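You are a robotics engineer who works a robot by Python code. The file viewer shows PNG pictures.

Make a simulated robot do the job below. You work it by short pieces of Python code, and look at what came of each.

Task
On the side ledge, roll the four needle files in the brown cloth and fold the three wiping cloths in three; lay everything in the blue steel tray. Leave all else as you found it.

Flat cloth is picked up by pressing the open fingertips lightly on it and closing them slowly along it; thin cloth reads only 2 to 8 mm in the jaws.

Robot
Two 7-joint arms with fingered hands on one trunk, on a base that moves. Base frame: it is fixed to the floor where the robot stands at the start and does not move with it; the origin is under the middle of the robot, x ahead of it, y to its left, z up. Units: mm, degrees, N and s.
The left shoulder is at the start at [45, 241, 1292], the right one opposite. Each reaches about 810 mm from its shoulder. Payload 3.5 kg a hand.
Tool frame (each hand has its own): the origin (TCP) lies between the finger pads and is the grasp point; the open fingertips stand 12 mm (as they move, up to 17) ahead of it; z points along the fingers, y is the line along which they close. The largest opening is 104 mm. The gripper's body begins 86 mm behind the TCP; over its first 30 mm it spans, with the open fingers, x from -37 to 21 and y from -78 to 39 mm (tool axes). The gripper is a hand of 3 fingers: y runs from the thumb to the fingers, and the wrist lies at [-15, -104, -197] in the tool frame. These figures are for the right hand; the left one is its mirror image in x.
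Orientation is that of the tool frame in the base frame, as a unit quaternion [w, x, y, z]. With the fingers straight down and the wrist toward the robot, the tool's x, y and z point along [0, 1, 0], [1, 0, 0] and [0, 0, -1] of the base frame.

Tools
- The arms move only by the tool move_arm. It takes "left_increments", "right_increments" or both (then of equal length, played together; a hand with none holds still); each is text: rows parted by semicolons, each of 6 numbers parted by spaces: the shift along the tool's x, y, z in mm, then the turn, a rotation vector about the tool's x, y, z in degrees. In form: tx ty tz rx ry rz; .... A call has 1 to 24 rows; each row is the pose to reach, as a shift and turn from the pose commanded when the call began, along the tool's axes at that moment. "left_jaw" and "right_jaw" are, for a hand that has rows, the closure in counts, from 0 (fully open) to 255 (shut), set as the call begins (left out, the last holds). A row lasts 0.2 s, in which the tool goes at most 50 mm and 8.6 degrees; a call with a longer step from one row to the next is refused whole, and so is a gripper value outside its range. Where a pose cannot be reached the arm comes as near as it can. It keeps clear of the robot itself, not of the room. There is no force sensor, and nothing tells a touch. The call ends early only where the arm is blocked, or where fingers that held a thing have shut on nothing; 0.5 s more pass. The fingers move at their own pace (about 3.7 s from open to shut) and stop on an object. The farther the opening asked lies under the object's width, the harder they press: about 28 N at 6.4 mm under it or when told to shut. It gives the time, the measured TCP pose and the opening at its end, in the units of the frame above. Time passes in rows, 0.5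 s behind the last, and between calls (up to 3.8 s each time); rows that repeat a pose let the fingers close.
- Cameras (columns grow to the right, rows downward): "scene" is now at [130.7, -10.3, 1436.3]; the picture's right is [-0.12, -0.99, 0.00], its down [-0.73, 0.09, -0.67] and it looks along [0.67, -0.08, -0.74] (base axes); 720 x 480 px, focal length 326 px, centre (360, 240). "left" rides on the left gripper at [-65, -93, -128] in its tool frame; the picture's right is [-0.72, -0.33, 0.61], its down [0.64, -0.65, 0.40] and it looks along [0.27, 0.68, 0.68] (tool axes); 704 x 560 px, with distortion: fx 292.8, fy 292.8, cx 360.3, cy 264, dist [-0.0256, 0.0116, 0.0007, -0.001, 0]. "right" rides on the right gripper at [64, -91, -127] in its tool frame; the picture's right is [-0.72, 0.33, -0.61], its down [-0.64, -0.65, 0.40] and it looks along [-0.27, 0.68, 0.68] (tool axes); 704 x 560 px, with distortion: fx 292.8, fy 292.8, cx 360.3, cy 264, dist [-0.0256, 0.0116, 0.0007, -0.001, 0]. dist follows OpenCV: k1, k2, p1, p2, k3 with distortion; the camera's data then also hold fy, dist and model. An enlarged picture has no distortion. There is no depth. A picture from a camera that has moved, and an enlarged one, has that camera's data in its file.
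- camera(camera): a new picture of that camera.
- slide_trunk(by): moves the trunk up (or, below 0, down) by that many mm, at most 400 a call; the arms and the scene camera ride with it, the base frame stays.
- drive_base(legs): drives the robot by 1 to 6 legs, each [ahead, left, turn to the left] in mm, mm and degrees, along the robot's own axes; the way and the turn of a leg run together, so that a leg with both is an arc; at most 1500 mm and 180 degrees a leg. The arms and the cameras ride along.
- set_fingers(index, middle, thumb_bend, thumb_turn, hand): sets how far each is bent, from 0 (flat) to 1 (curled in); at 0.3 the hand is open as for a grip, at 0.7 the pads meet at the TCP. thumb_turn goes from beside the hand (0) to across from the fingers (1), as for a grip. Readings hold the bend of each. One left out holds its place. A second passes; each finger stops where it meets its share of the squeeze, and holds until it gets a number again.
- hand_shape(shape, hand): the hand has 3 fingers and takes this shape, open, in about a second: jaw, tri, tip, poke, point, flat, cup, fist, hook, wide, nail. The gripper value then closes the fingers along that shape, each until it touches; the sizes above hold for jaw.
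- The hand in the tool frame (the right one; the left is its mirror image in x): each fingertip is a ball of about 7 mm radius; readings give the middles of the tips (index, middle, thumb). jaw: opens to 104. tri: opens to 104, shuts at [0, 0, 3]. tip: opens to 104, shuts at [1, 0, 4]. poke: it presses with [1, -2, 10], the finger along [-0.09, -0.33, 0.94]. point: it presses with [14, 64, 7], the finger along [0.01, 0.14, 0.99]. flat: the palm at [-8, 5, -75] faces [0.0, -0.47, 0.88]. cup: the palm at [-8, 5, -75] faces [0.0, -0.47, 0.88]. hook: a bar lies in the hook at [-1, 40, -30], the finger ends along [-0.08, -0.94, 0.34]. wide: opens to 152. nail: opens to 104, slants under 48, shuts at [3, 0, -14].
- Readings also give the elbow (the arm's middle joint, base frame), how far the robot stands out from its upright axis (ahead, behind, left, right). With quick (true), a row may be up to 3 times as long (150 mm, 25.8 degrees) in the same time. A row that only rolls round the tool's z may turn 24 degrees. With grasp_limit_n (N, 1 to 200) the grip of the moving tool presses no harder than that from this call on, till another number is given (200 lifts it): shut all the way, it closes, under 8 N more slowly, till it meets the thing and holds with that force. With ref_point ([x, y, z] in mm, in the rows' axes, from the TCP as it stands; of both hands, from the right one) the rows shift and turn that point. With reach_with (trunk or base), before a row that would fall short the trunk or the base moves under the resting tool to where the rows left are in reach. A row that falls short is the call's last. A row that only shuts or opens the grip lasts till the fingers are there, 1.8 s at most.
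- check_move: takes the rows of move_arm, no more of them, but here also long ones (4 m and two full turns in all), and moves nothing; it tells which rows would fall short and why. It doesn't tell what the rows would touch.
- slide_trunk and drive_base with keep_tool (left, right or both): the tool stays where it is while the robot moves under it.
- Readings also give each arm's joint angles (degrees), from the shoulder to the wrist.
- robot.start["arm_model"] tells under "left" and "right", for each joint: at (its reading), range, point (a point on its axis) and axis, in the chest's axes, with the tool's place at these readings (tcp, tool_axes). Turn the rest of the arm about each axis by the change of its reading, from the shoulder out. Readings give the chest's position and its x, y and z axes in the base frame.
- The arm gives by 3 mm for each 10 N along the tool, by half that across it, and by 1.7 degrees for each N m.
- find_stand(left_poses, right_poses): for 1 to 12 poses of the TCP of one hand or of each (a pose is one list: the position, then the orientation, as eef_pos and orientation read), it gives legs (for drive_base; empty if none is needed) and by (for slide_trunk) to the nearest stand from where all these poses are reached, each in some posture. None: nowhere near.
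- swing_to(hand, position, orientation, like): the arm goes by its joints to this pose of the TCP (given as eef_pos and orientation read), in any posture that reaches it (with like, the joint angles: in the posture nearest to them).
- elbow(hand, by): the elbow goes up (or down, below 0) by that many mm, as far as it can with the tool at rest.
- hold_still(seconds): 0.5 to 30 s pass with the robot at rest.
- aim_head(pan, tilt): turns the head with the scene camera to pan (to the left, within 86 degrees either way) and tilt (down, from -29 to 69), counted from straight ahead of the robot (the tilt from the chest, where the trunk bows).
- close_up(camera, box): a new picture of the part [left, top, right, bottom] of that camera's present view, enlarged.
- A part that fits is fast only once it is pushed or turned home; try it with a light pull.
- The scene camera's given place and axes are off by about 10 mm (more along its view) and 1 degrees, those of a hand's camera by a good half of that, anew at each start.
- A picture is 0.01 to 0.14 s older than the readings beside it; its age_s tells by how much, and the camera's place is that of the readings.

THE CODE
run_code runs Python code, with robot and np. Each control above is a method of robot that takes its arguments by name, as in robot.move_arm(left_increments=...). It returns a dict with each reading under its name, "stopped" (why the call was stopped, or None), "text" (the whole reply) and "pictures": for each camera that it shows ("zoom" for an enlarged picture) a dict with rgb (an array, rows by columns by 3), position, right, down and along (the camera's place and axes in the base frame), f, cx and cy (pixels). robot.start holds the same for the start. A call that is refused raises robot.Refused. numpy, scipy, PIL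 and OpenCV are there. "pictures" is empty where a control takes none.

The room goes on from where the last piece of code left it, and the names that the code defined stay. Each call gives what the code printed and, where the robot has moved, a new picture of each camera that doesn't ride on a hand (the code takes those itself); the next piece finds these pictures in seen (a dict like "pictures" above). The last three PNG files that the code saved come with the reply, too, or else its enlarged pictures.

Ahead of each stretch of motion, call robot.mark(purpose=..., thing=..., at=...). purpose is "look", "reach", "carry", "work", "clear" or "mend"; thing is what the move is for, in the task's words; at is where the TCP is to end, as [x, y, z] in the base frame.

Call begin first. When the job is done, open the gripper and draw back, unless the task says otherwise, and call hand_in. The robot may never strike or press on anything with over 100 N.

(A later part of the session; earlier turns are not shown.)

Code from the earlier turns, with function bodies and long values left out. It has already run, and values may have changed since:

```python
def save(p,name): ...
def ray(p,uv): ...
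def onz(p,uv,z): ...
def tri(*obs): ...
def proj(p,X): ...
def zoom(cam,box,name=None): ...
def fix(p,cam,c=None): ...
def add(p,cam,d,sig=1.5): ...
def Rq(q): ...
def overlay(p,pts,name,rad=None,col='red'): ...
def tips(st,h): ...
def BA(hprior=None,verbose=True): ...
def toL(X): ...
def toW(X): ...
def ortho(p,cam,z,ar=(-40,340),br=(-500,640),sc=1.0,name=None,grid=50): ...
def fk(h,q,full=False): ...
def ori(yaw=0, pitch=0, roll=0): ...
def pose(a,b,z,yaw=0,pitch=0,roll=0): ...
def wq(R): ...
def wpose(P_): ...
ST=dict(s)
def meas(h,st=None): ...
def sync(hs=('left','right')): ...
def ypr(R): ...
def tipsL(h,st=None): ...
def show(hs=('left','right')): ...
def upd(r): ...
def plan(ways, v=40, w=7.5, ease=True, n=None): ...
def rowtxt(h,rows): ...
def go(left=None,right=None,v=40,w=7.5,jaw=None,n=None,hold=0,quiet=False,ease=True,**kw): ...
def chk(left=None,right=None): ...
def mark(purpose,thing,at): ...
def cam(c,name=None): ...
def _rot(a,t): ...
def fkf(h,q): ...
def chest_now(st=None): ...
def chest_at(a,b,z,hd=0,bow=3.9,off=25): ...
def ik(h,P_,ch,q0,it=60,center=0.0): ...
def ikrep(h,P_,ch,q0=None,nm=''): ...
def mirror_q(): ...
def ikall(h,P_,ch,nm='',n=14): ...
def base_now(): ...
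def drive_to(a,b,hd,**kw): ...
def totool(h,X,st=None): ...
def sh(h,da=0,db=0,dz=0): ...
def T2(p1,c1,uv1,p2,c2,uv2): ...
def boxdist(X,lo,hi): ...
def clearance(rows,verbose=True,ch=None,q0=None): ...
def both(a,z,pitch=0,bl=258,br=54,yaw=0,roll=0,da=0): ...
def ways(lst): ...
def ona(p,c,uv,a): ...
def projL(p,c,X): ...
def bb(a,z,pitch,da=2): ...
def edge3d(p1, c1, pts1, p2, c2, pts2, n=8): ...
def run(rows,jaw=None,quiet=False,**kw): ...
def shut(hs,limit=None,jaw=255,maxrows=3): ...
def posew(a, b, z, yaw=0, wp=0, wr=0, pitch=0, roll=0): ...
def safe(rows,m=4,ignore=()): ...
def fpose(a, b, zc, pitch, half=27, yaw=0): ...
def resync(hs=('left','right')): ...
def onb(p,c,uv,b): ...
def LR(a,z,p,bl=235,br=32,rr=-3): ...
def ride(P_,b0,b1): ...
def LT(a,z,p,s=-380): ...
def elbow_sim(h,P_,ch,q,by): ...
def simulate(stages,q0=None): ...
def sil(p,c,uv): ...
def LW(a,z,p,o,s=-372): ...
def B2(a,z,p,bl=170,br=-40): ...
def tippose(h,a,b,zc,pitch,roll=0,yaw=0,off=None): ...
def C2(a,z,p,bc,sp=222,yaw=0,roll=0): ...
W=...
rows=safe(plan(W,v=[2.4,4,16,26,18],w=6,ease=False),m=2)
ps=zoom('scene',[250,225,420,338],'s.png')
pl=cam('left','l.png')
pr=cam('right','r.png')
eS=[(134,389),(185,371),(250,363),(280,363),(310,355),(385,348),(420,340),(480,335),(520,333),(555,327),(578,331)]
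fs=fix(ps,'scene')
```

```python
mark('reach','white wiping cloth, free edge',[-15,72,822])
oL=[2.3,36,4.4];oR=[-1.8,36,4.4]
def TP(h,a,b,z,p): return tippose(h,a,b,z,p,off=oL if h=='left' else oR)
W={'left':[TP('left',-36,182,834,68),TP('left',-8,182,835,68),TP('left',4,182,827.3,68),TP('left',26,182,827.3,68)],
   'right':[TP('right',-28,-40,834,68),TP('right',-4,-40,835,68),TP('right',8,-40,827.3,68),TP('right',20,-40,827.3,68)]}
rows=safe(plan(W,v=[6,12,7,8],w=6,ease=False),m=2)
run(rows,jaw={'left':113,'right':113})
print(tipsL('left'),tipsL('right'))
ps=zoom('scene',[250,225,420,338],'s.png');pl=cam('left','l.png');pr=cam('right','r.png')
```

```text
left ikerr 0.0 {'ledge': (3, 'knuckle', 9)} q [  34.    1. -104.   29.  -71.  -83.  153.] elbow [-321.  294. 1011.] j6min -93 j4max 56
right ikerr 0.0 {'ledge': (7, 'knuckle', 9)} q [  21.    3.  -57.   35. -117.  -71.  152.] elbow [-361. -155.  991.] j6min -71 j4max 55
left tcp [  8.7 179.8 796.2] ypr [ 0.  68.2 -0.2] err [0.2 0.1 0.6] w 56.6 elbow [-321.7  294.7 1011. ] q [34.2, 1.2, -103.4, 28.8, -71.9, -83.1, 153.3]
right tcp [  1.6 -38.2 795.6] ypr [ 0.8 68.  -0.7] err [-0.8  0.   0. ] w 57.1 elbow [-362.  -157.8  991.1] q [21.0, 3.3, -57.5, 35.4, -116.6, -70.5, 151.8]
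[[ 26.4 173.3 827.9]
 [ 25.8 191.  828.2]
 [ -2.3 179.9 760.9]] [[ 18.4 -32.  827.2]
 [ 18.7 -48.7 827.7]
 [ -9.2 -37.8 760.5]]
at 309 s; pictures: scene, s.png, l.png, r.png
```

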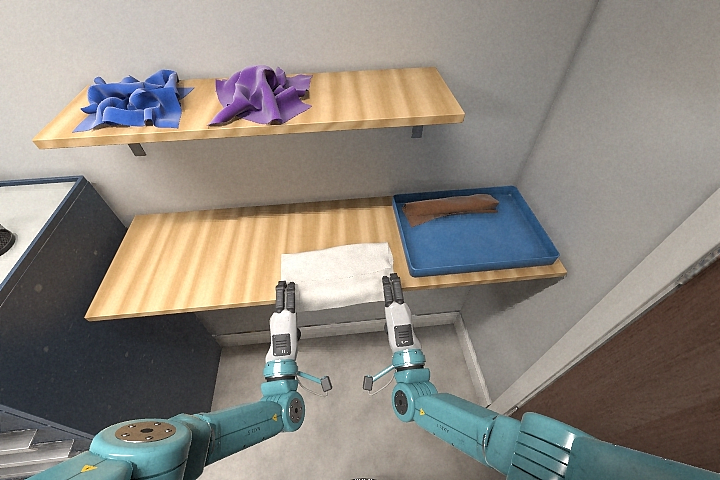

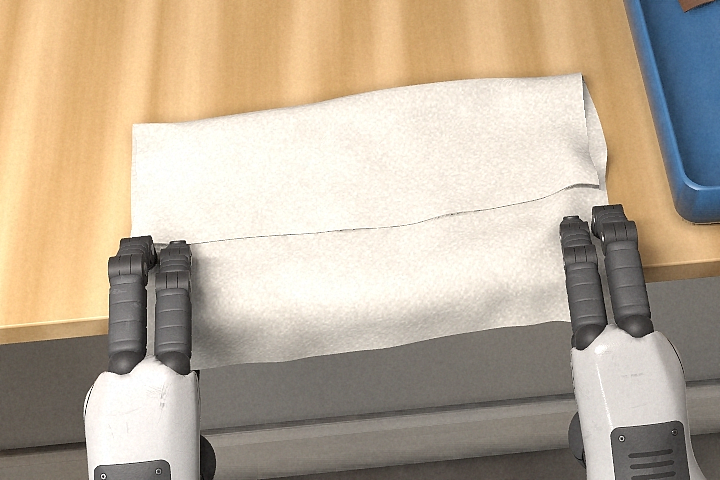

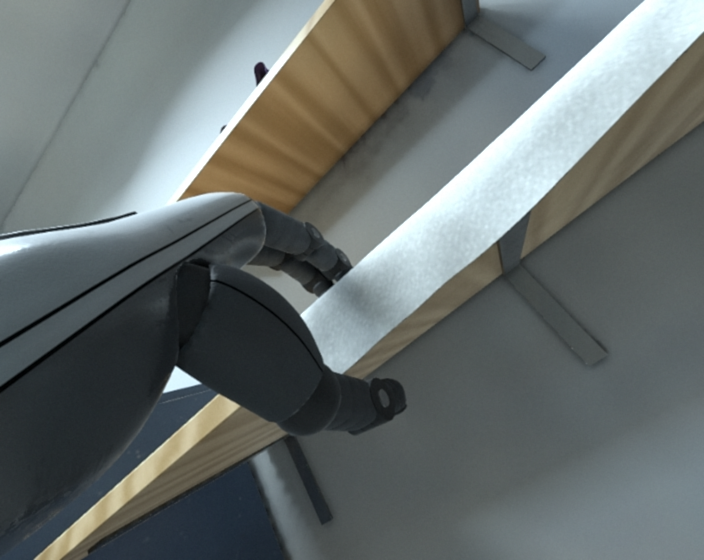

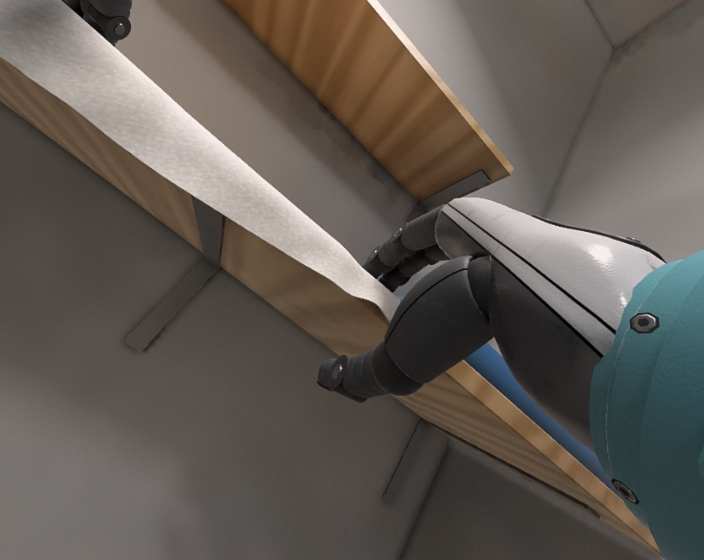

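```python
eS=[(200,367),(250,362),(285,360),(320,353),(385,348),(420,340),(480,330),(520,324),(545,322),(570,323)]
print(edge3d(pl,'left',[(350,368),(380,343),(410,315),(450,282),(500,240)],ps,'scene',eS).round(1))
print(edge3d(pr,'right',[(190,195),(240,226),(300,262),(345,291),(375,303),(388,318)],ps,'scene',eS).round(1))
for a in (-14,-18,-22): print(a,ona(pl,'left',(335,374),a).round(0),ona(pl,'left',(355,364),a).round(0),ona(pr,'right',(375,303),a).round(0),ona(pr,'right',(389,320),a).round(0))
print('ledge low edge',ona(pl,'left',(150,480),-4),ona(pr,'right',(520,440),-3),'top',ona(pl,'left',(150,450),-4),ona(pr,'right',(520,412),-3))
zl=zoom('left',[280,250,460,450],'l.png');zr=zoom('right',[290,230,450,420],'r.png')
```

```text
[[-17.8 173.5 780.6   6.7]
 [-14.5 164.1 781.4   0.1]
 [-15.3 145.2 782.8   0.1]
 [-16.3 123.8 783.2   0.1]
 [-14.9  99.  784.2   0. ]]
[[-17.1  71.9 787.    0. ]
 [-16.1  47.5 790.7   0.2]
 [-16.6  14.1 795.8   0. ]
 [-18.  -14.3 799.    0.1]
 [-23.2 -27.9 803.    2.5]
 [-24.6 -32.7 800.8   7.7]]
-14 [-14. 192. 783.] [-14. 180. 781.] [-14. -35. 806.] [-14. -48. 804.]
-18 [-18. 189. 782.] [-18. 178. 780.] [-18. -33. 805.] [-18. -46. 803.]
-22 [-22. 187. 782.] [-22. 176. 780.] [-22. -31. 804.] [-22. -44. 801.]
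ledge low edge [ -4.  370.4 804.7] [  -3.  -203.2  802. ] top [ -4.  362.2 821.8] [  -3.  -193.1  819.4]
at 309 s; pictures: l.png, r.png
```

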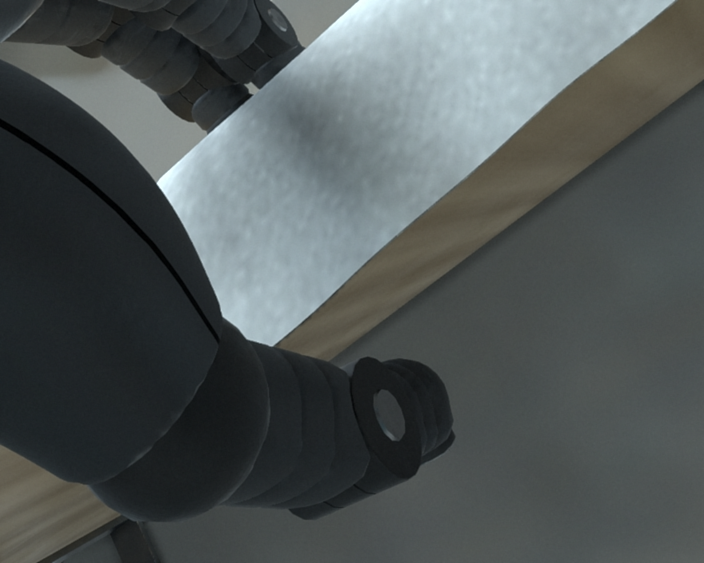

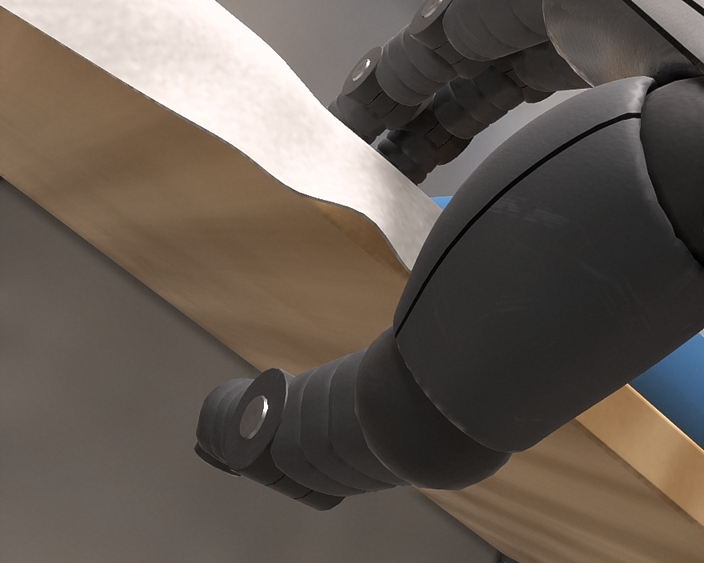

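```python
def TH(h,a,b,z,p=68,off=(0,-36.7,2.4)): return tippose(h,a,b,z,p,off=off)
W={'left':[TH('left',a,180,z) for a,z in [(-2,774),(-11,778),(-20,785),(-28,796),(-34,808)]],
   'right':[TH('right',a,-38,z) for a,z in [(-8.5,785),(-10,793),(-14,799),(-17,805),(-19.5,811)]]}
rows=plan(W,v=[12,6,6,7,7],w=6);run(rows)
print(tipsL('left'),tipsL('right'))
ps=zoom('scene',[250,225,420,338],'s.png');zl=zoom('left',[280,250,480,450],'l.png');zr=zoom('right',[250,230,450,430],'r.png')
```

```text
left tcp [-22.1 180.5 842.9] ypr [ 0. 68.  0.] err [ 0.3  0.5 -0. ] w 56.6 elbow [-308.6  375.9 1024.9] q [37.9, 16.4, -104.7, 64.5, -70.4, -90.2, 134.4]
right tcp [ -8.9 -37.7 845.9] ypr [ 0.7 67.9 -0.6] err [-0.9  0.3 -0. ] w 56.8 elbow [-398.  -210.3  984. ] q [13.7, 13.1, -54.1, 64.6, -111.9, -62.1, 135.6]
[[ -4.3 174.  874.5]
 [ -4.9 191.7 874.9]
 [-33.2 180.6 807.7]] [[  7.9 -31.5 877.5]
 [  8.3 -48.2 877.9]
 [-19.8 -37.3 810.8]]
at 311 s; pictures: scene, s.png, l.png, r.png
```

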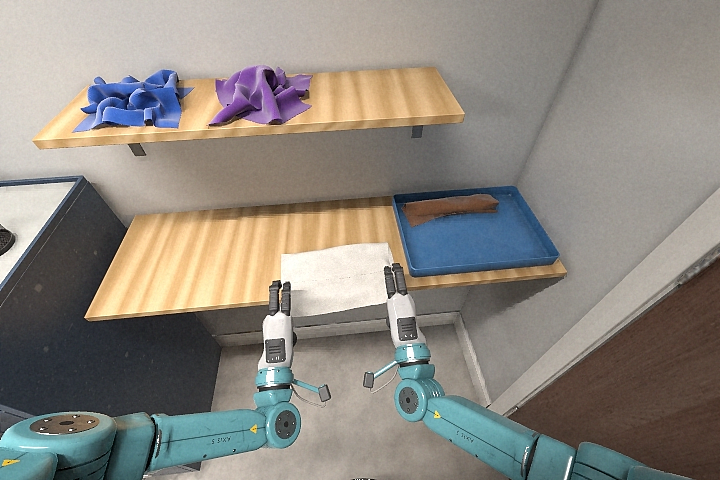

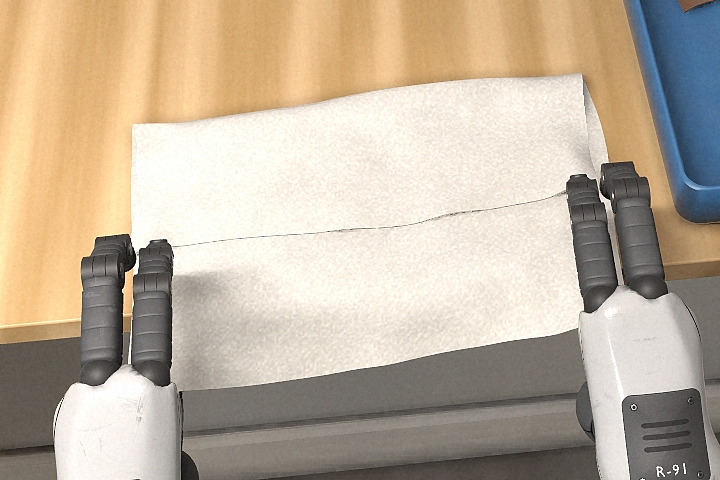

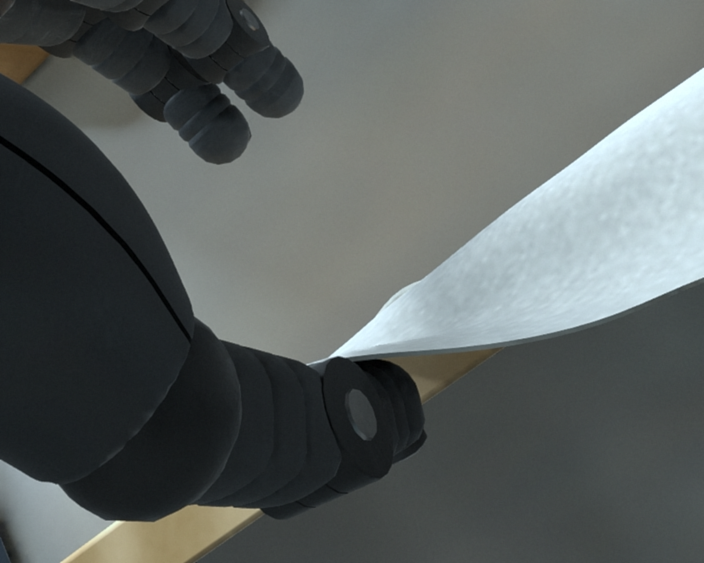

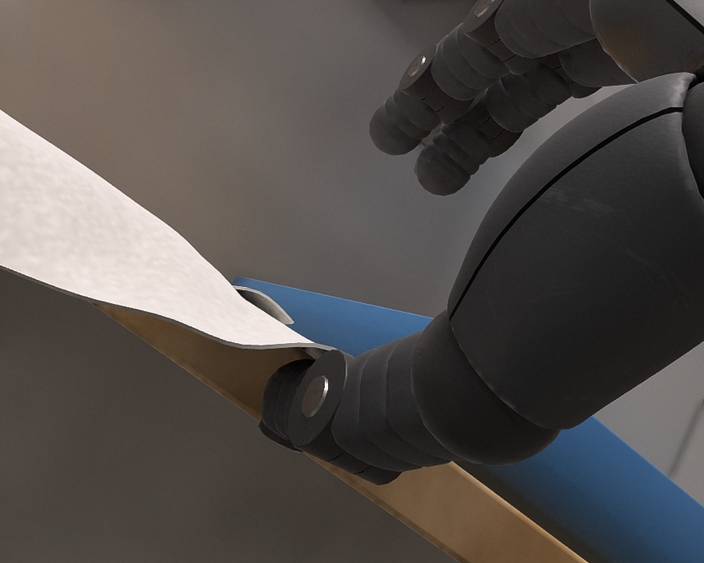

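```python
rows=plan({'left':[pose(-33,180,823,0,68)],'right':[pose(-18.5,-38,824,0,68)]},n=11,ease=False)
for h in rows: rows[h]=rows[h]+[rows[h][-1]]
run(rows,jaw={'left':255,'right':255},grasp_limit_n=20)
print(ST['left_fingertips'],ST['right_fingertips'])
ps=zoom('scene',[250,225,420,338],'s.png');zl=zoom('left',[280,250,480,450],'l.png');zr=zoom('right',[250,230,450,430],'r.png')
```

```text
left tcp [-32.4 180.1 823. ] ypr [ 0. 68.  0.] err [ 0.6  0.1 -0. ] w 0.0 elbow [-318.5  362.1 1016. ] q [35.3, 13.8, -104.8, 58.1, -71.5, -90.6, 137.9]
right tcp [-18.9 -37.6 824. ] ypr [ 1.  68.  -0.8] err [-0.4  0.4 -0. ] w 0.0 elbow [-395.8 -198.8  983. ] q [14.2, 11.1, -55.9, 57.5, -113.8, -65.8, 140.1]
[[-6.8, 1.7, 4.1], [10.8, 1.2, 4.2], [1.3, -9.0, 4.9]] [[5.5, 4.7, 3.5], [-10.9, 1.7, 5.5], [-0.1, -7.8, 4.2]]
at 315 s; pictures: scene, s.png, l.png, r.png
```

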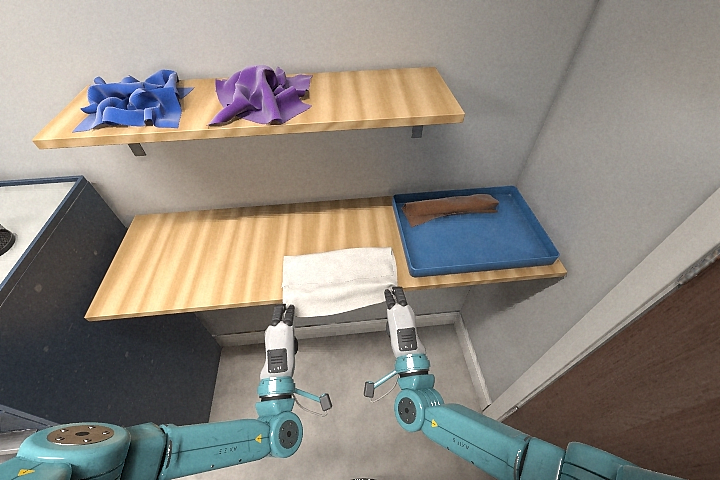

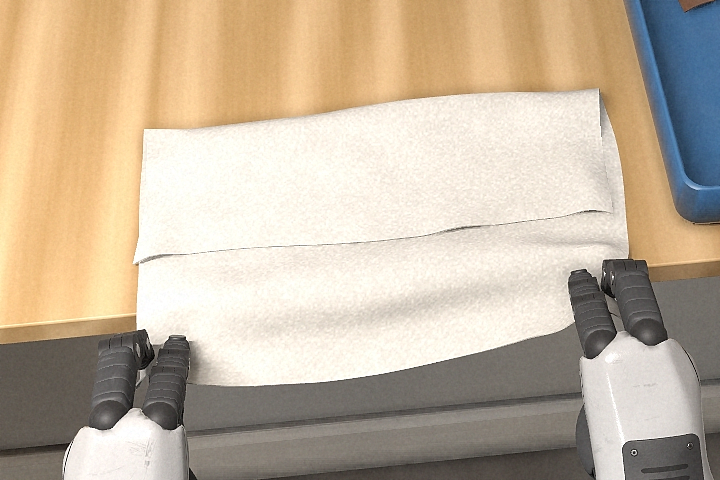

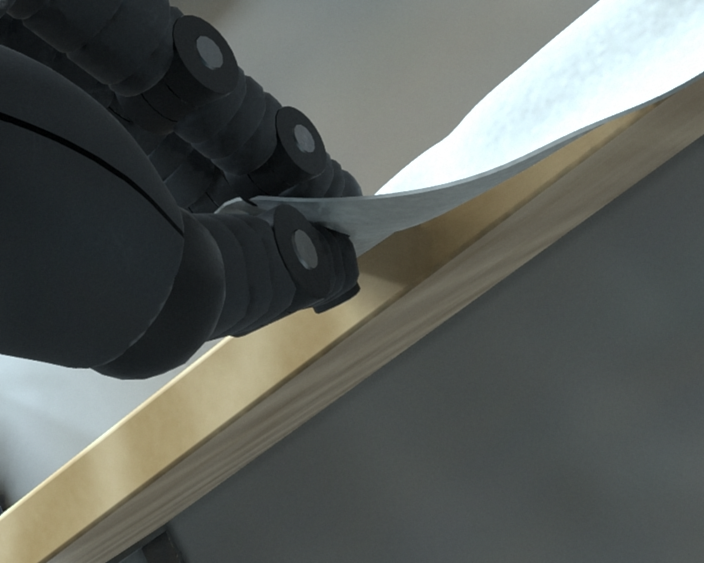

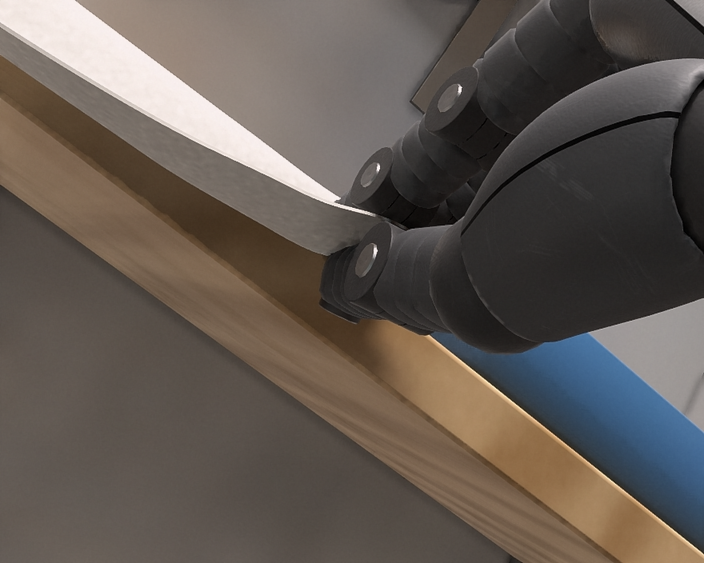

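```python
fs=fix(ps,'scene')
for n,uv in dict(foldL=(143,129),foldM=(400,100),foldR=(599,89),HL=(134,264),HM=(380,242),HR=(612,211),edgeR=(628,240)).items(): print(n,toL(onz(fs,uv,828)).round(1))
mark('work','white wiping cloth: fold the second third',[30,72,848])
def F2(a,z,p,d=0): return pose(a-d,182,z,0,p),pose(a+d,-38,z,0,p)
W=ways([F2(-60,828,66,5),F2(-85,832,62,2),F2(-77,853,50,1),F2(-58,872,28),F2(-30,880,2),F2(-2,873,-15),F2(18,858,-24),F2(26,850,-26)])
rows=plan(W,v=14,w=8);print(len(rows['left']));run(safe(rows,m=4))
print(ST['left_fingertips'],ST['right_fingertips'])
ps=zoom('scene',[250,225,420,338],'s.png');pl=cam('left','l.png');pr=cam('right','r.png')
```

```text
foldL [110.9 195.  828. ]
foldM [116.   51.4 828. ]
foldR [111.6 -61.7 828. ]
HL [ 21.9 195.3 828. ]
HM [ 21.6  68.7 828. ]
HR [ 27.7 -54.4 828. ]
edgeR [  8.7 -59.5 828. ]
18
left ikerr 0.0 {'ledge': (32, 'knuckle', 17)} q [ 67.  14. -80.  56.  58. -70.  45.] elbow [-198.  361. 1143.] j6min -94 j4max 112
right ikerr 0.0 {'ledge': (32, 'knuckle', 17), 'tray': (34, 'knuckle', 17)} q [ 47.   2. -29.  58.  16. -86.  24.] elbow [-241. -158. 1071.] j6min -89 j4max 113
left tcp [ 25.7 181.7 850.6] ypr [ -0.2 -26.1   0.1] err [-0.3 -0.3  0.6] w 0.0 elbow [-197.7  360.7 1143. ] q [67.0, 13.4, -79.9, 56.3, 57.9, -70.2, 44.6]
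right tcp [ 25.7 -37.8 850.1] ypr [  0.  -25.8   0.1] err [-0.3  0.2  0.1] w 0.0 elbow [-236.3 -170.6 1075. ] q [48.4, 4.4, -35.4, 58.7, 21.6, -84.8, 27.5]
[[-6.8, 1.7, 4.1], [10.2, -0.9, 4.0], [0.9, -5.8, 2.7]] [[5.6, 2.1, 3.5], [-11.1, 0.7, 4.0], [-0.8, -5.3, 3.1]]
at 319 s; pictures: scene, s.png, l.png, r.png
```

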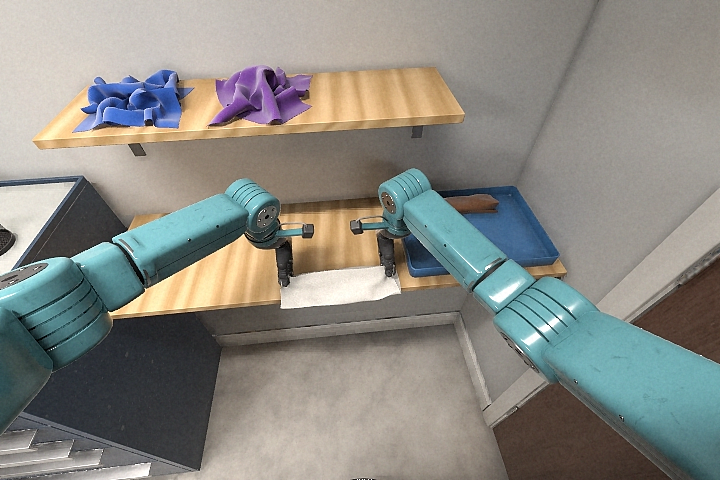

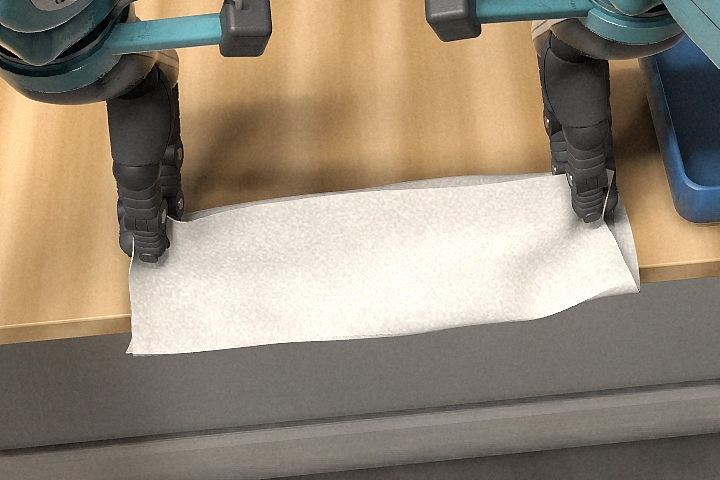

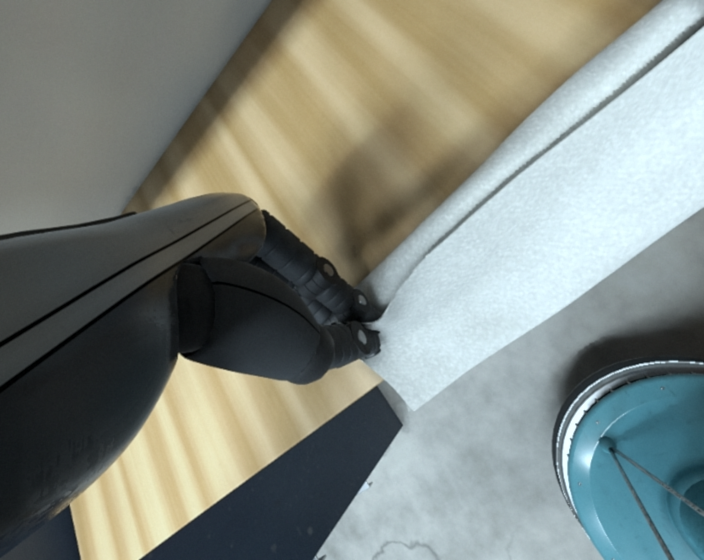

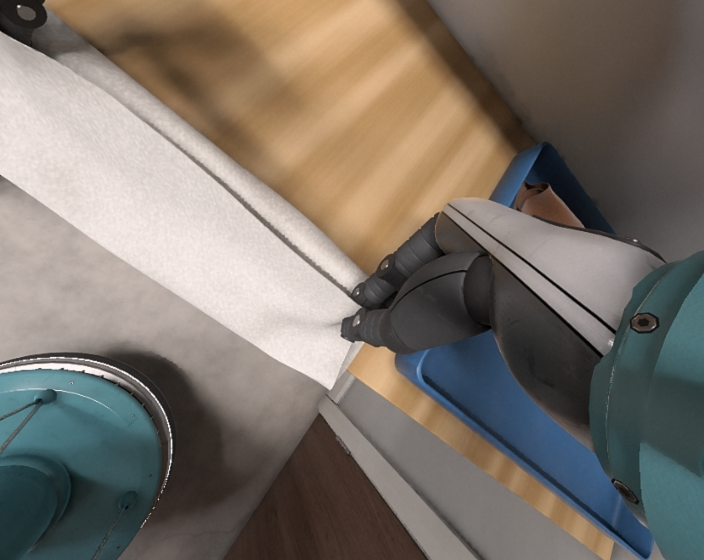

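```python
ortho(pl,'left',832,(-50,90),(40,230),4,'l.png',10);ortho(pr,'right',832,(-50,90),(-90,130),3.6,'r.png',10)
eS=[(186,220),(250,205),(330,194),(400,189),(480,183),(560,174)]
print(edge3d(pl,'left',[(410,268),(450,230),(520,170),(600,110),(690,35)],ps,'scene',eS).round(1))
print(edge3d(pr,'right',[(100,90),(150,128),(220,182),(290,240),(340,285)],ps,'scene',eS).round(1))
nS=[(127,353),(250,348),(400,336),(530,320),(590,298),(639,291)]
print('near',edge3d(pl,'left',[(412,411),(480,360),(560,310),(640,252)],ps,'scene',nS).round(1))
print('near',edge3d(pr,'right',[(60,216),(160,288),(250,347),(300,370),(331,388)],ps,'scene',nS).round(1))
ortho(ps,'scene',828,(-60,100),(-110,240),2.2,'o.png',20)
```

```text
[[ 33.3 138.2 853.3   0.3]
 [ 34.3 111.4 855.1   0.2]
 [ 34.   72.2 856.4   0. ]
 [ 30.7  38.1 859.8   0.1]
 [ 30.6   4.2 859.9   0.1]]
[[ 31.6 131.1 857.3   0.2]
 [ 32.8 107.4 857.6   0.2]
 [ 35.6  70.9 854.    0.2]
 [ 36.4  24.8 851.9   0.1]
 [ 34.  -13.4 856.    0.1]]
near [[-26.4 195.3 822.5   0.1]
 [-25.3 146.1 815.    0.1]
 [-27.   96.4 815.8   0.1]
 [-26.1  51.1 813.7   0. ]]
near [[-25.  122.4 813.2   0. ]
 [-26.4  62.1 813.6   0.4]
 [-25.1  -1.4 814.7   0.2]
 [-18.9 -35.5 820.6   0.2]
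 [-17.2 -61.3 820.2   0.4]]
at 319 s; pictures: l.png, r.png, o.png
```

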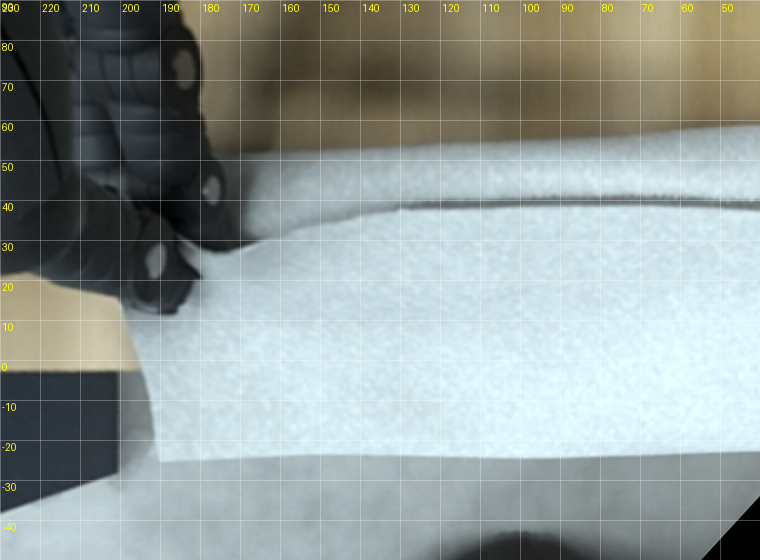

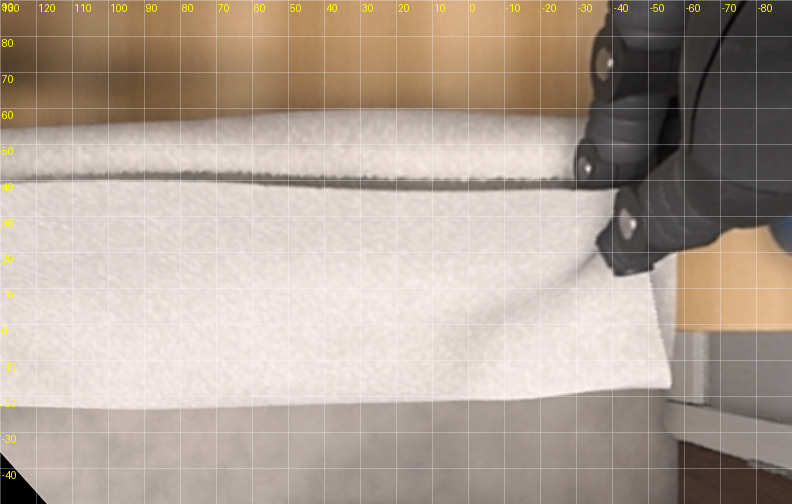

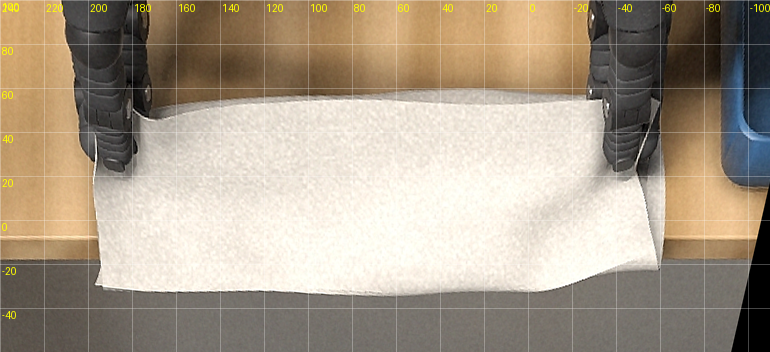

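```python
W=ways([F2(32,846,-28)]);run(plan(W,v=5),quiet=True)
mark('clear','white wiping cloth, folded',[-55,72,816])
def G2(a,z,p,bl=182,br=-38): return pose(a,bl,z,0,p),pose(a,br,z,0,p)
W=ways([G2(35,853,-28),G2(39,866,-26),G2(32,888,-14),G2(-15,888,20,177,-32),G2(-58,852,52,170,-24),G2(-56,816,68,168,-22)])
rows=safe(plan(W,v=[2,6,14,25,25,18],w=8,ease=False),m=2);print(len(rows['left']))
run(rows,jaw={'left':158,'right':158})
ps=zoom('scene',[250,225,420,338],'s.png');pl=cam('left','l.png');pr=cam('right','r.png')
```

```text
left ikerr 0.0 {'shelf': (41, 'wrist', 5), 'ledge': (27, 'knuckle', 0)} q [  33.   12. -106.   58.  -72.  -93.  137.] elbow [-329.  354. 1009.] j6min -93 j4max 108
right ikerr 0.0 {'shelf': (41, 'wrist', 5), 'ledge': (27, 'knuckle', 0), 'tray': (33, 'knuckle', 0)} q [  10.   10.  -57.   59. -115.  -69.  138.] elbow [-418. -193.  978.] j6min -86 j4max 109
18
left tcp [-56.  167.6 815.8] ypr [-0.7 68.1  0.6] err [-0.  -0.4 -0.2] w 40.3 elbow [-328.3  353.4 1009. ] q [33.1, 12.1, -106.0, 57.6, -72.1, -93.3, 136.9]
right tcp [-56.3 -21.2 816.3] ypr [ 0.4 68.  -0.2] err [-0.3  0.8  0.3] w 39.8 elbow [-415.7 -194.9  979. ] q [10.5, 10.4, -58.3, 59.1, -114.1, -69.8, 138.1]
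at 325 s; pictures: scene, s.png, l.png, r.png
```

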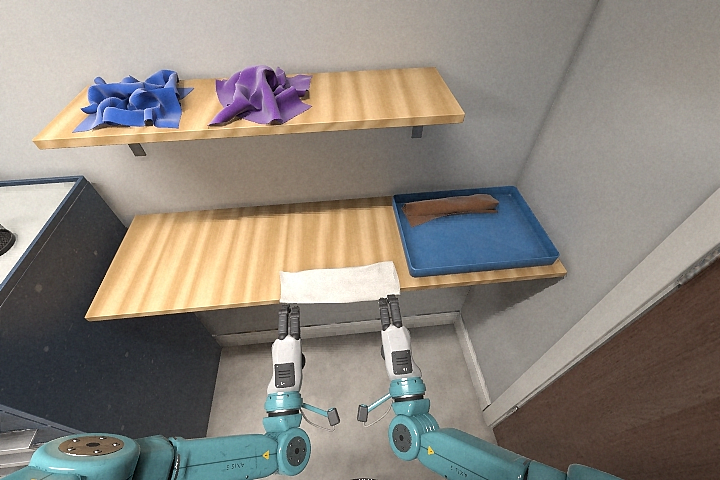

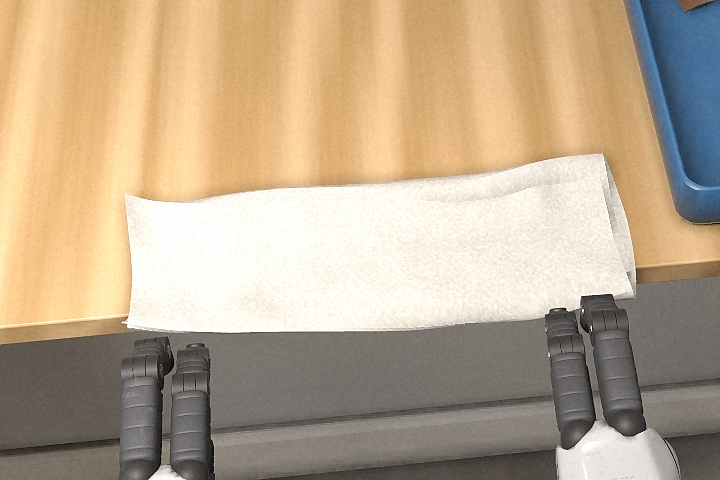

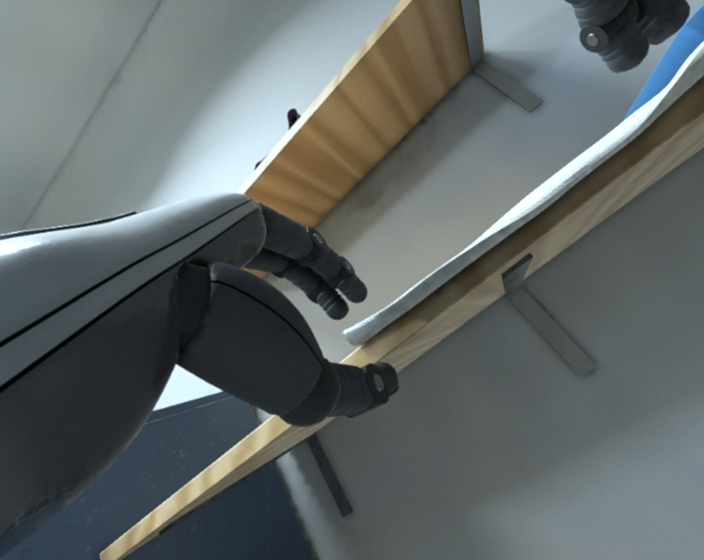

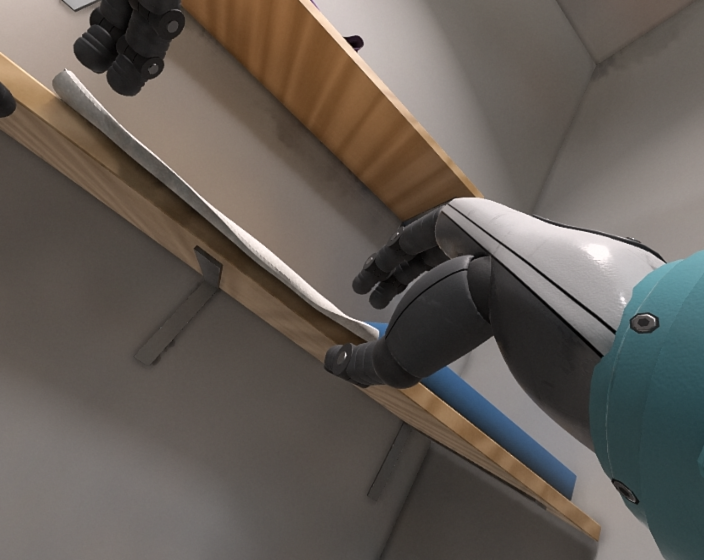

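```python
ortho(ps,'scene',826,(-60,110),(-110,240),2.2,'o.png',20)
nS=[(125,324),(160,331),(250,332),(400,330),(480,322),(545,317),(580,310),(635,297)]
print('near',edge3d(pl,'left',[(346,336),(380,322),(420,293),(470,252),(560,185)],ps,'scene',nS).round(1))
print('near',edge3d(pr,'right',[(200,210),(260,262),(300,294),(335,317),(365,334)],ps,'scene',nS).round(1))
print(ona(pl,'left',(350,357),-4),onb(pl,'left',(350,357),215))
zl=zoom('left',[300,240,480,400],'l.png');zr=zoom('right',[250,230,430,390],'r.png')
```

```text
near [[-14.  197.6 829.7   0.1]
 [-16.5 169.2 821.7   0.1]
 [-19.5 134.8 819.5   0.2]
 [-22.9  96.  819.2   0.1]
 [-24.4  39.6 816.5   0.2]]
near [[-21.4  93.5 816.2   0.1]
 [-22.7  45.5 813.7   0.1]
 [-22.7  11.3 813.4   0.2]
 [-23.7 -18.5 815.8   0. ]
 [-22.3 -46.2 820.    0.1]]
[ -4.  208.8 818.1] [  7.4 215.  820.2]
at 325 s; pictures: o.png, l.png, r.png
```

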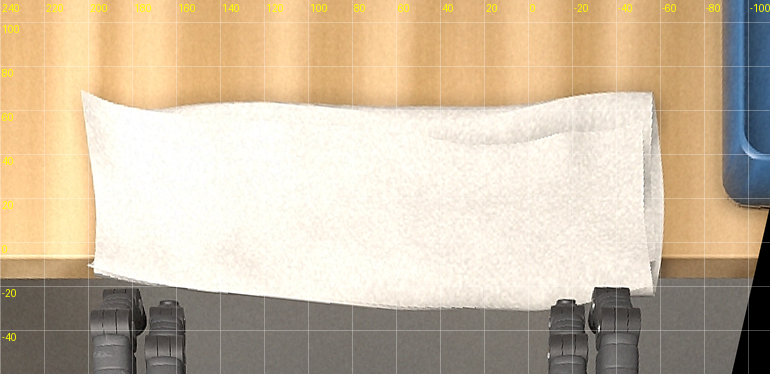

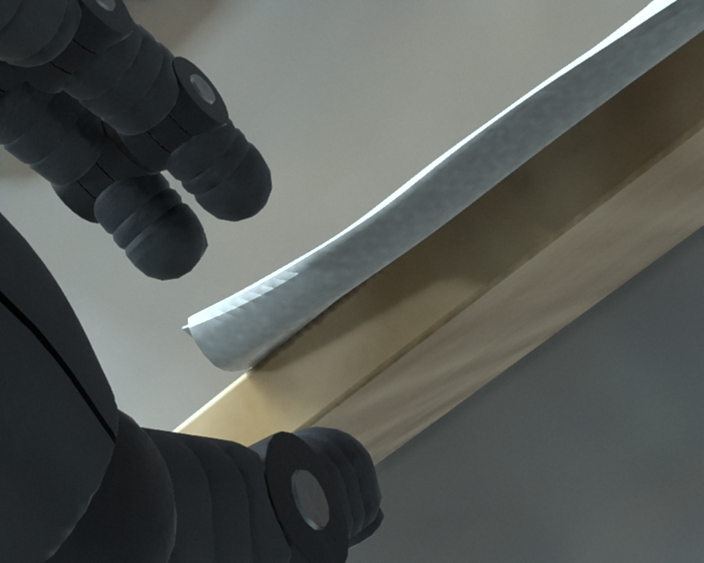

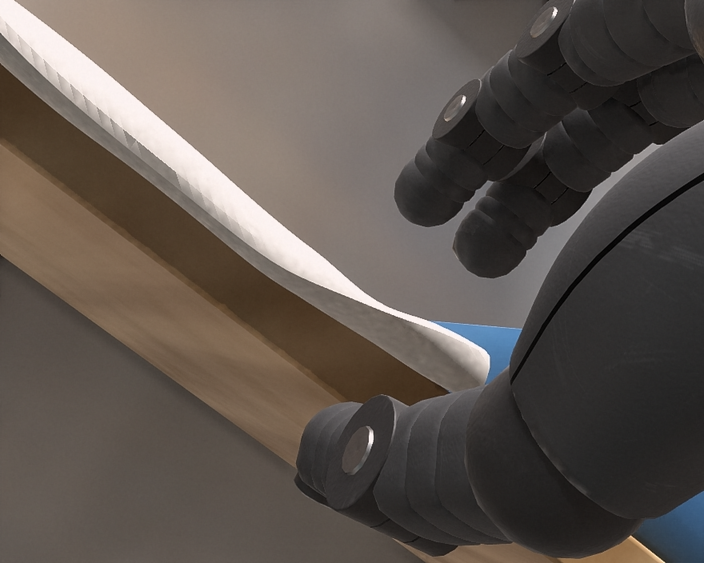

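```python
mark('reach','folded white wiping cloth',[-10,66,830])
W={'left':[pose(-22,162,822,0,60),pose(-1.5,160,826,0,55)],'right':[pose(-22,-28,817,0,60),pose(-2,-30,818,0,55)]}
r1=plan(W,v=14,w=5);run(r1,quiet=True)
rows=plan({'left':[pose(-9.5,160,834,0,55)],'right':[pose(-11.5,-30,826,0,55)]},n=7,ease=False)
for h in rows: rows[h]=rows[h]+[rows[h][-1]]*2
run(rows,jaw={'left':255,'right':255},grasp_limit_n=20)
print(ST['left_fingertips'],ST['right_fingertips'])
ps=zoom('scene',[250,225,420,338],'s.png');zl=zoom('left',[280,250,480,450],'l.png');zr=zoom('right',[250,230,450,430],'r.png')
```

```text
left tcp [ -9.3 160.7 833.6] ypr [ 0.1 55.3 -0.1] err [ 0.2  0.7 -0.4] w 0.0 elbow [-295.8  384.1 1035. ] q [40.9, 18.1, -101.8, 73.8, -59.0, -81.2, 125.3]
right tcp [-12.2 -30.  826.8] ypr [ 0.3 55.3 -0.2] err [-0.7  0.   0.8] w 0.0 elbow [-414.3 -216.   982. ] q [10.3, 14.0, -50.2, 74.8, -98.2, -50.2, 120.7]
[[-7.3, 5.1, 5.1], [10.3, 1.4, 5.4], [-0.1, -8.9, 4.9]] [[7.5, 6.5, 4.8], [-11.2, 5.9, 4.9], [0.4, -9.3, 4.0]]
at 330 s; pictures: scene, s.png, l.png, r.png
```

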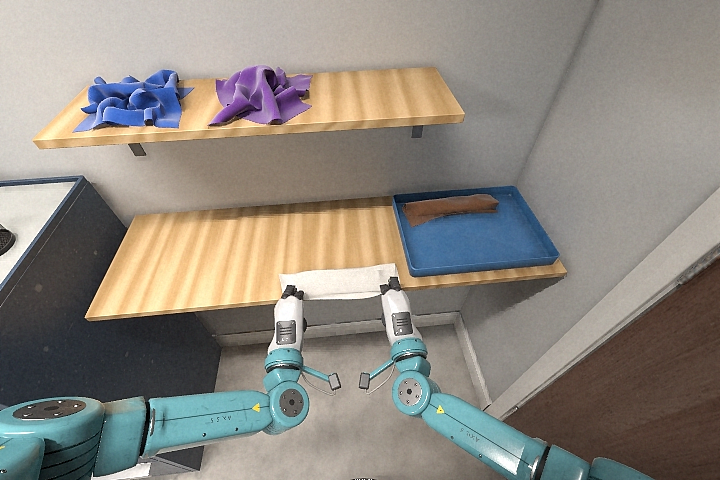

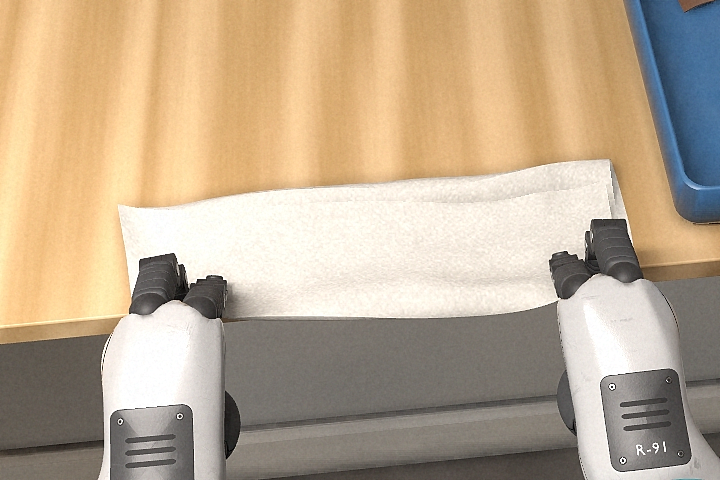

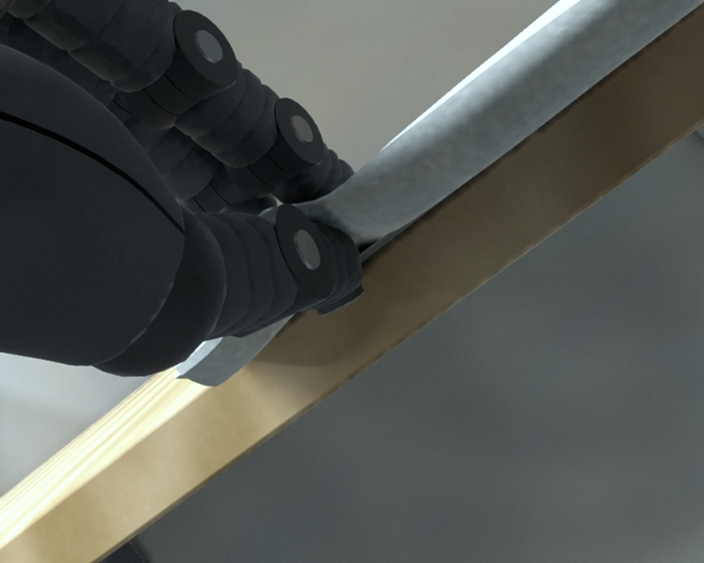

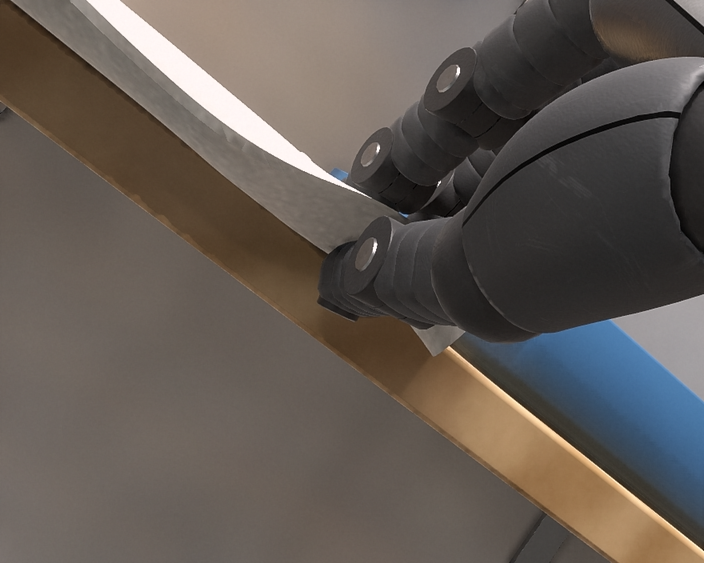

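```python
def K2(a,z,p,s=0,o=0): return pose(a,160+s+o,z,0,p),pose(a,-30+s-o,z,0,p)
for stand in [(-450,65,-22),(-430,60,-22),(-470,50,-18),(-440,90,-25)]:
    print('=====',stand)
    simulate([('go',ways([K2(0,870,55),K2(15,950,50)])),('drive',stand),('go',ways([K2(160,935,40,-322),K2(165,895,40,-322),K2(131,838,40,-322)])),('go',ways([K2(105,845,38,-322),K2(90,900,30,-322)]))])
```

```text
===== (-450, 65, -22)
go 6
left ikerr 0.0 {} q [ 51.  28. -95. 102. -43. -81. 104.] elbow [-264.  434. 1084.] j6min -81 j4max 102
right ikerr 0.0 {} q [  9.  15. -39. 105. -62. -43.  74.] elbow [-417. -225.  983.] j6min -48 j4max 105
drive (-450, 65, -22) {'left': array([ 70., -54., 950.]), 'right': array([  -2., -230.,  950.])}
left ikerr 0.0 {} q [ 51.  28. -95. 102. -43. -81. 104.] elbow [ -83.  305. 1084.] j6min -81 j4max 102
right ikerr 0.0 {} q [  9.  15. -39. 105. -62. -43.  74.] elbow [-476. -246.  983.] j6min -43 j4max 105
go 12
left ikerr 64.1 {'ledge': (39, 'cam', 11), 'tray': (12, 'palm', 11)} q [ 51. -23. -85.   5. -36. -60. 123.] elbow [-187.   65. 1097.] j6min -81 j4max 98
right ikerr 1.5 {'ledge': (39, 'cam', 11), 'side': (37, 'wrist', 11), 'tray': (12, 'palm', 11), 'frame': (23, 'wrist', 11)} q [ 52.   5. -28.  12. -23.  27.  42.] elbow [-278. -274. 1091.] j6min -40 j4max 101
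go 4
left ikerr 30.7 {'tray': (16, 'knuckle', 0)} q [ 51.  -9. -76.  57. -24. -83.  96.] elbow [-141.  123. 1079.] j6min -83 j4max 57
right ikerr 0.0 {'side': (-6, 'elbow', 3), 'tray': (16, 'knuckle', 0), 'frame': (21, 'wrist', 3)} q [ 58.  36. -79.  69.  -8. -12.  78.] elbow [-356. -396. 1126.] j6min -12 j4max 69
===== (-430, 60, -22)
go 6
left ikerr 0.0 {} q [ 51.  28. -95. 102. -43. -81. 104.] elbow [-264.  434. 1084.] j6min -81 j4max 102
right ikerr 0.0 {} q [  9.  15. -39. 105. -62. -43.  74.] elbow [-417. -225.  983.] j6min -48 j4max 105
drive (-430, 60, -22) {'left': array([ 90., -59., 950.]), 'right': array([  18., -235.,  950.])}
left ikerr 0.0 {} q [ 51.  28. -95. 102. -43. -81. 104.] elbow [ -63.  300. 1084.] j6min -81 j4max 102
right ikerr 0.0 {} q [  9.  15. -39. 105. -62. -43.  74.] elbow [-456. -251.  983.] j6min -43 j4max 105
go 11
left ikerr 53.3 {'ledge': (39, 'cam', 10), 'tray': (12, 'palm', 10)} q [ 50. -23. -88.   8. -34. -63. 123.] elbow [-173.   63. 1090.] j6min -82 j4max 98
right ikerr 0.0 {'ledge': (39, 'cam', 10), 'side': (33, 'elbow', 6), 'tray': (12, 'palm', 10), 'frame': (23, 'wrist', 10)} q [ 40.  13. -32.  38. -26.  15.  52.] elbow [-315. -299. 1049.] j6min -40 j4max 102
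go 4
left ikerr 1039.1 {'ledge': (34, 'wrist', 0), 'tray': (16, 'knuckle', 0)} q [ -66.  -23. -115.    2. -112. -115.  172.] elbow [-586.  232. 1198.] j6min -115 j4max 2
right ikerr 0.0 {'side': (-18, 'elbow', 3), 'tray': (16, 'knuckle', 0), 'frame': (16, 'fore', 3)} q [ 54.  39. -75.  76.  -6. -14.  74.] elbow [-357. -408. 1119.] j6min -14 j4max 76
===== (-470, 50, -18)
go 6
left ikerr 0.0 {} q [ 51.  28. -95. 102. -43. -81. 104.] elbow [-264.  434. 1084.] j6min -81 j4max 102
right ikerr 0.0 {} q [  9.  15. -39. 105. -62. -43.  74.] elbow [-417. -225.  983.] j6min -48 j4max 105
drive (-470, 50, -18) {'left': array([ 58., -33., 950.]), 'right': array([  -2., -213.,  950.])}
left ikerr 0.0 {} q [ 51.  28. -95. 102. -43. -81. 104.] elbow [-121.  315. 1084.] j6min -81 j4max 102
right ikerr 0.0 {} q [  9.  15. -39. 105. -62. -43.  74.] elbow [-474. -262.  983.] j6min -43 j4max 105
go 12
left ikerr 93.3 {'ledge': (39, 'cam', 11), 'tray': (12, 'palm', 11)} q [ 53. -23. -83.   2. -39. -54. 123.] elbow [-203.   68. 1101.] j6min -80 j4max 98
right ikerr 0.0 {'ledge': (39, 'cam', 11), 'side': (37, 'wrist', 11), 'tray': (12, 'palm', 11), 'frame': (23, 'wrist', 11)} q [ 46.   8. -24.  24. -27.  20.  46.] elbow [-300. -289. 1070.] j6min -40 j4max 102
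go 4
left ikerr 29.0 {'tray': (16, 'knuckle', 0)} q [ 50. -12. -72.  51. -28. -76.  93.] elbow [-174.  115. 1082.] j6min -76 j4max 51
right ikerr 0.0 {'side': (-18, 'elbow', 3), 'tray': (16, 'knuckle', 0), 'frame': (16, 'fore', 3)} q [ 55.  38. -75.  70.  -7. -14.  76.] elbow [-356. -408. 1121.] j6min -14 j4max 70
===== (-440, 90, -25)
go 6
left ikerr 0.0 {} q [ 51.  28. -95. 102. -43. -81. 104.] elbow [-264.  434. 1084.] j6min -81 j4max 102
right ikerr 0.0 {} q [  9.  15. -39. 105. -62. -43.  74.] elbow [-417. -225.  983.] j6min -48 j4max 105
drive (-440, 90, -25) {'left': array([ 74., -56., 950.]), 'right': array([  -8., -228.,  950.])}
left ikerr 0.0 {} q [ 51.  28. -95. 102. -43. -81. 104.] elbow [ -61.  311. 1084.] j6min -81 j4max 102
right ikerr 0.0 {} q [  9.  15. -39. 105. -62. -43.  74.] elbow [-482. -219.  983.] j6min -43 j4max 105
go 12
left ikerr 55.0 {'ledge': (39, 'cam', 11), 'tray': (12, 'palm', 11)} q [ 52. -23. -84.   7. -34. -62. 122.] elbow [-176.   76. 1097.] j6min -81 j4max 98
right ikerr 22.2 {'ledge': (39, 'cam', 11), 'side': (37, 'wrist', 7), 'tray': (12, 'palm', 11), 'frame': (36, 'wrist', 7)} q [ 48.   1.   1.  20. -66.  28.  57.] elbow [-292. -247. 1078.] j6min -40 j4max 101
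go 4
left ikerr 12.0 {'tray': (16, 'knuckle', 0)} q [ 51. -11. -75.  53. -25. -84.  97.] elbow [-133.  124. 1082.] j6min -84 j4max 53
right ikerr 0.0 {'side': (37, 'wrist', 3), 'tray': (16, 'knuckle', 0), 'frame': (21, 'wrist', 3)} q [  40.   22.  -34.   63. -124.   21.  158.] elbow [-371. -313. 1058.] j6min 15 j4max 63
at 330 s; pictures: none, as the robot has not moved
```

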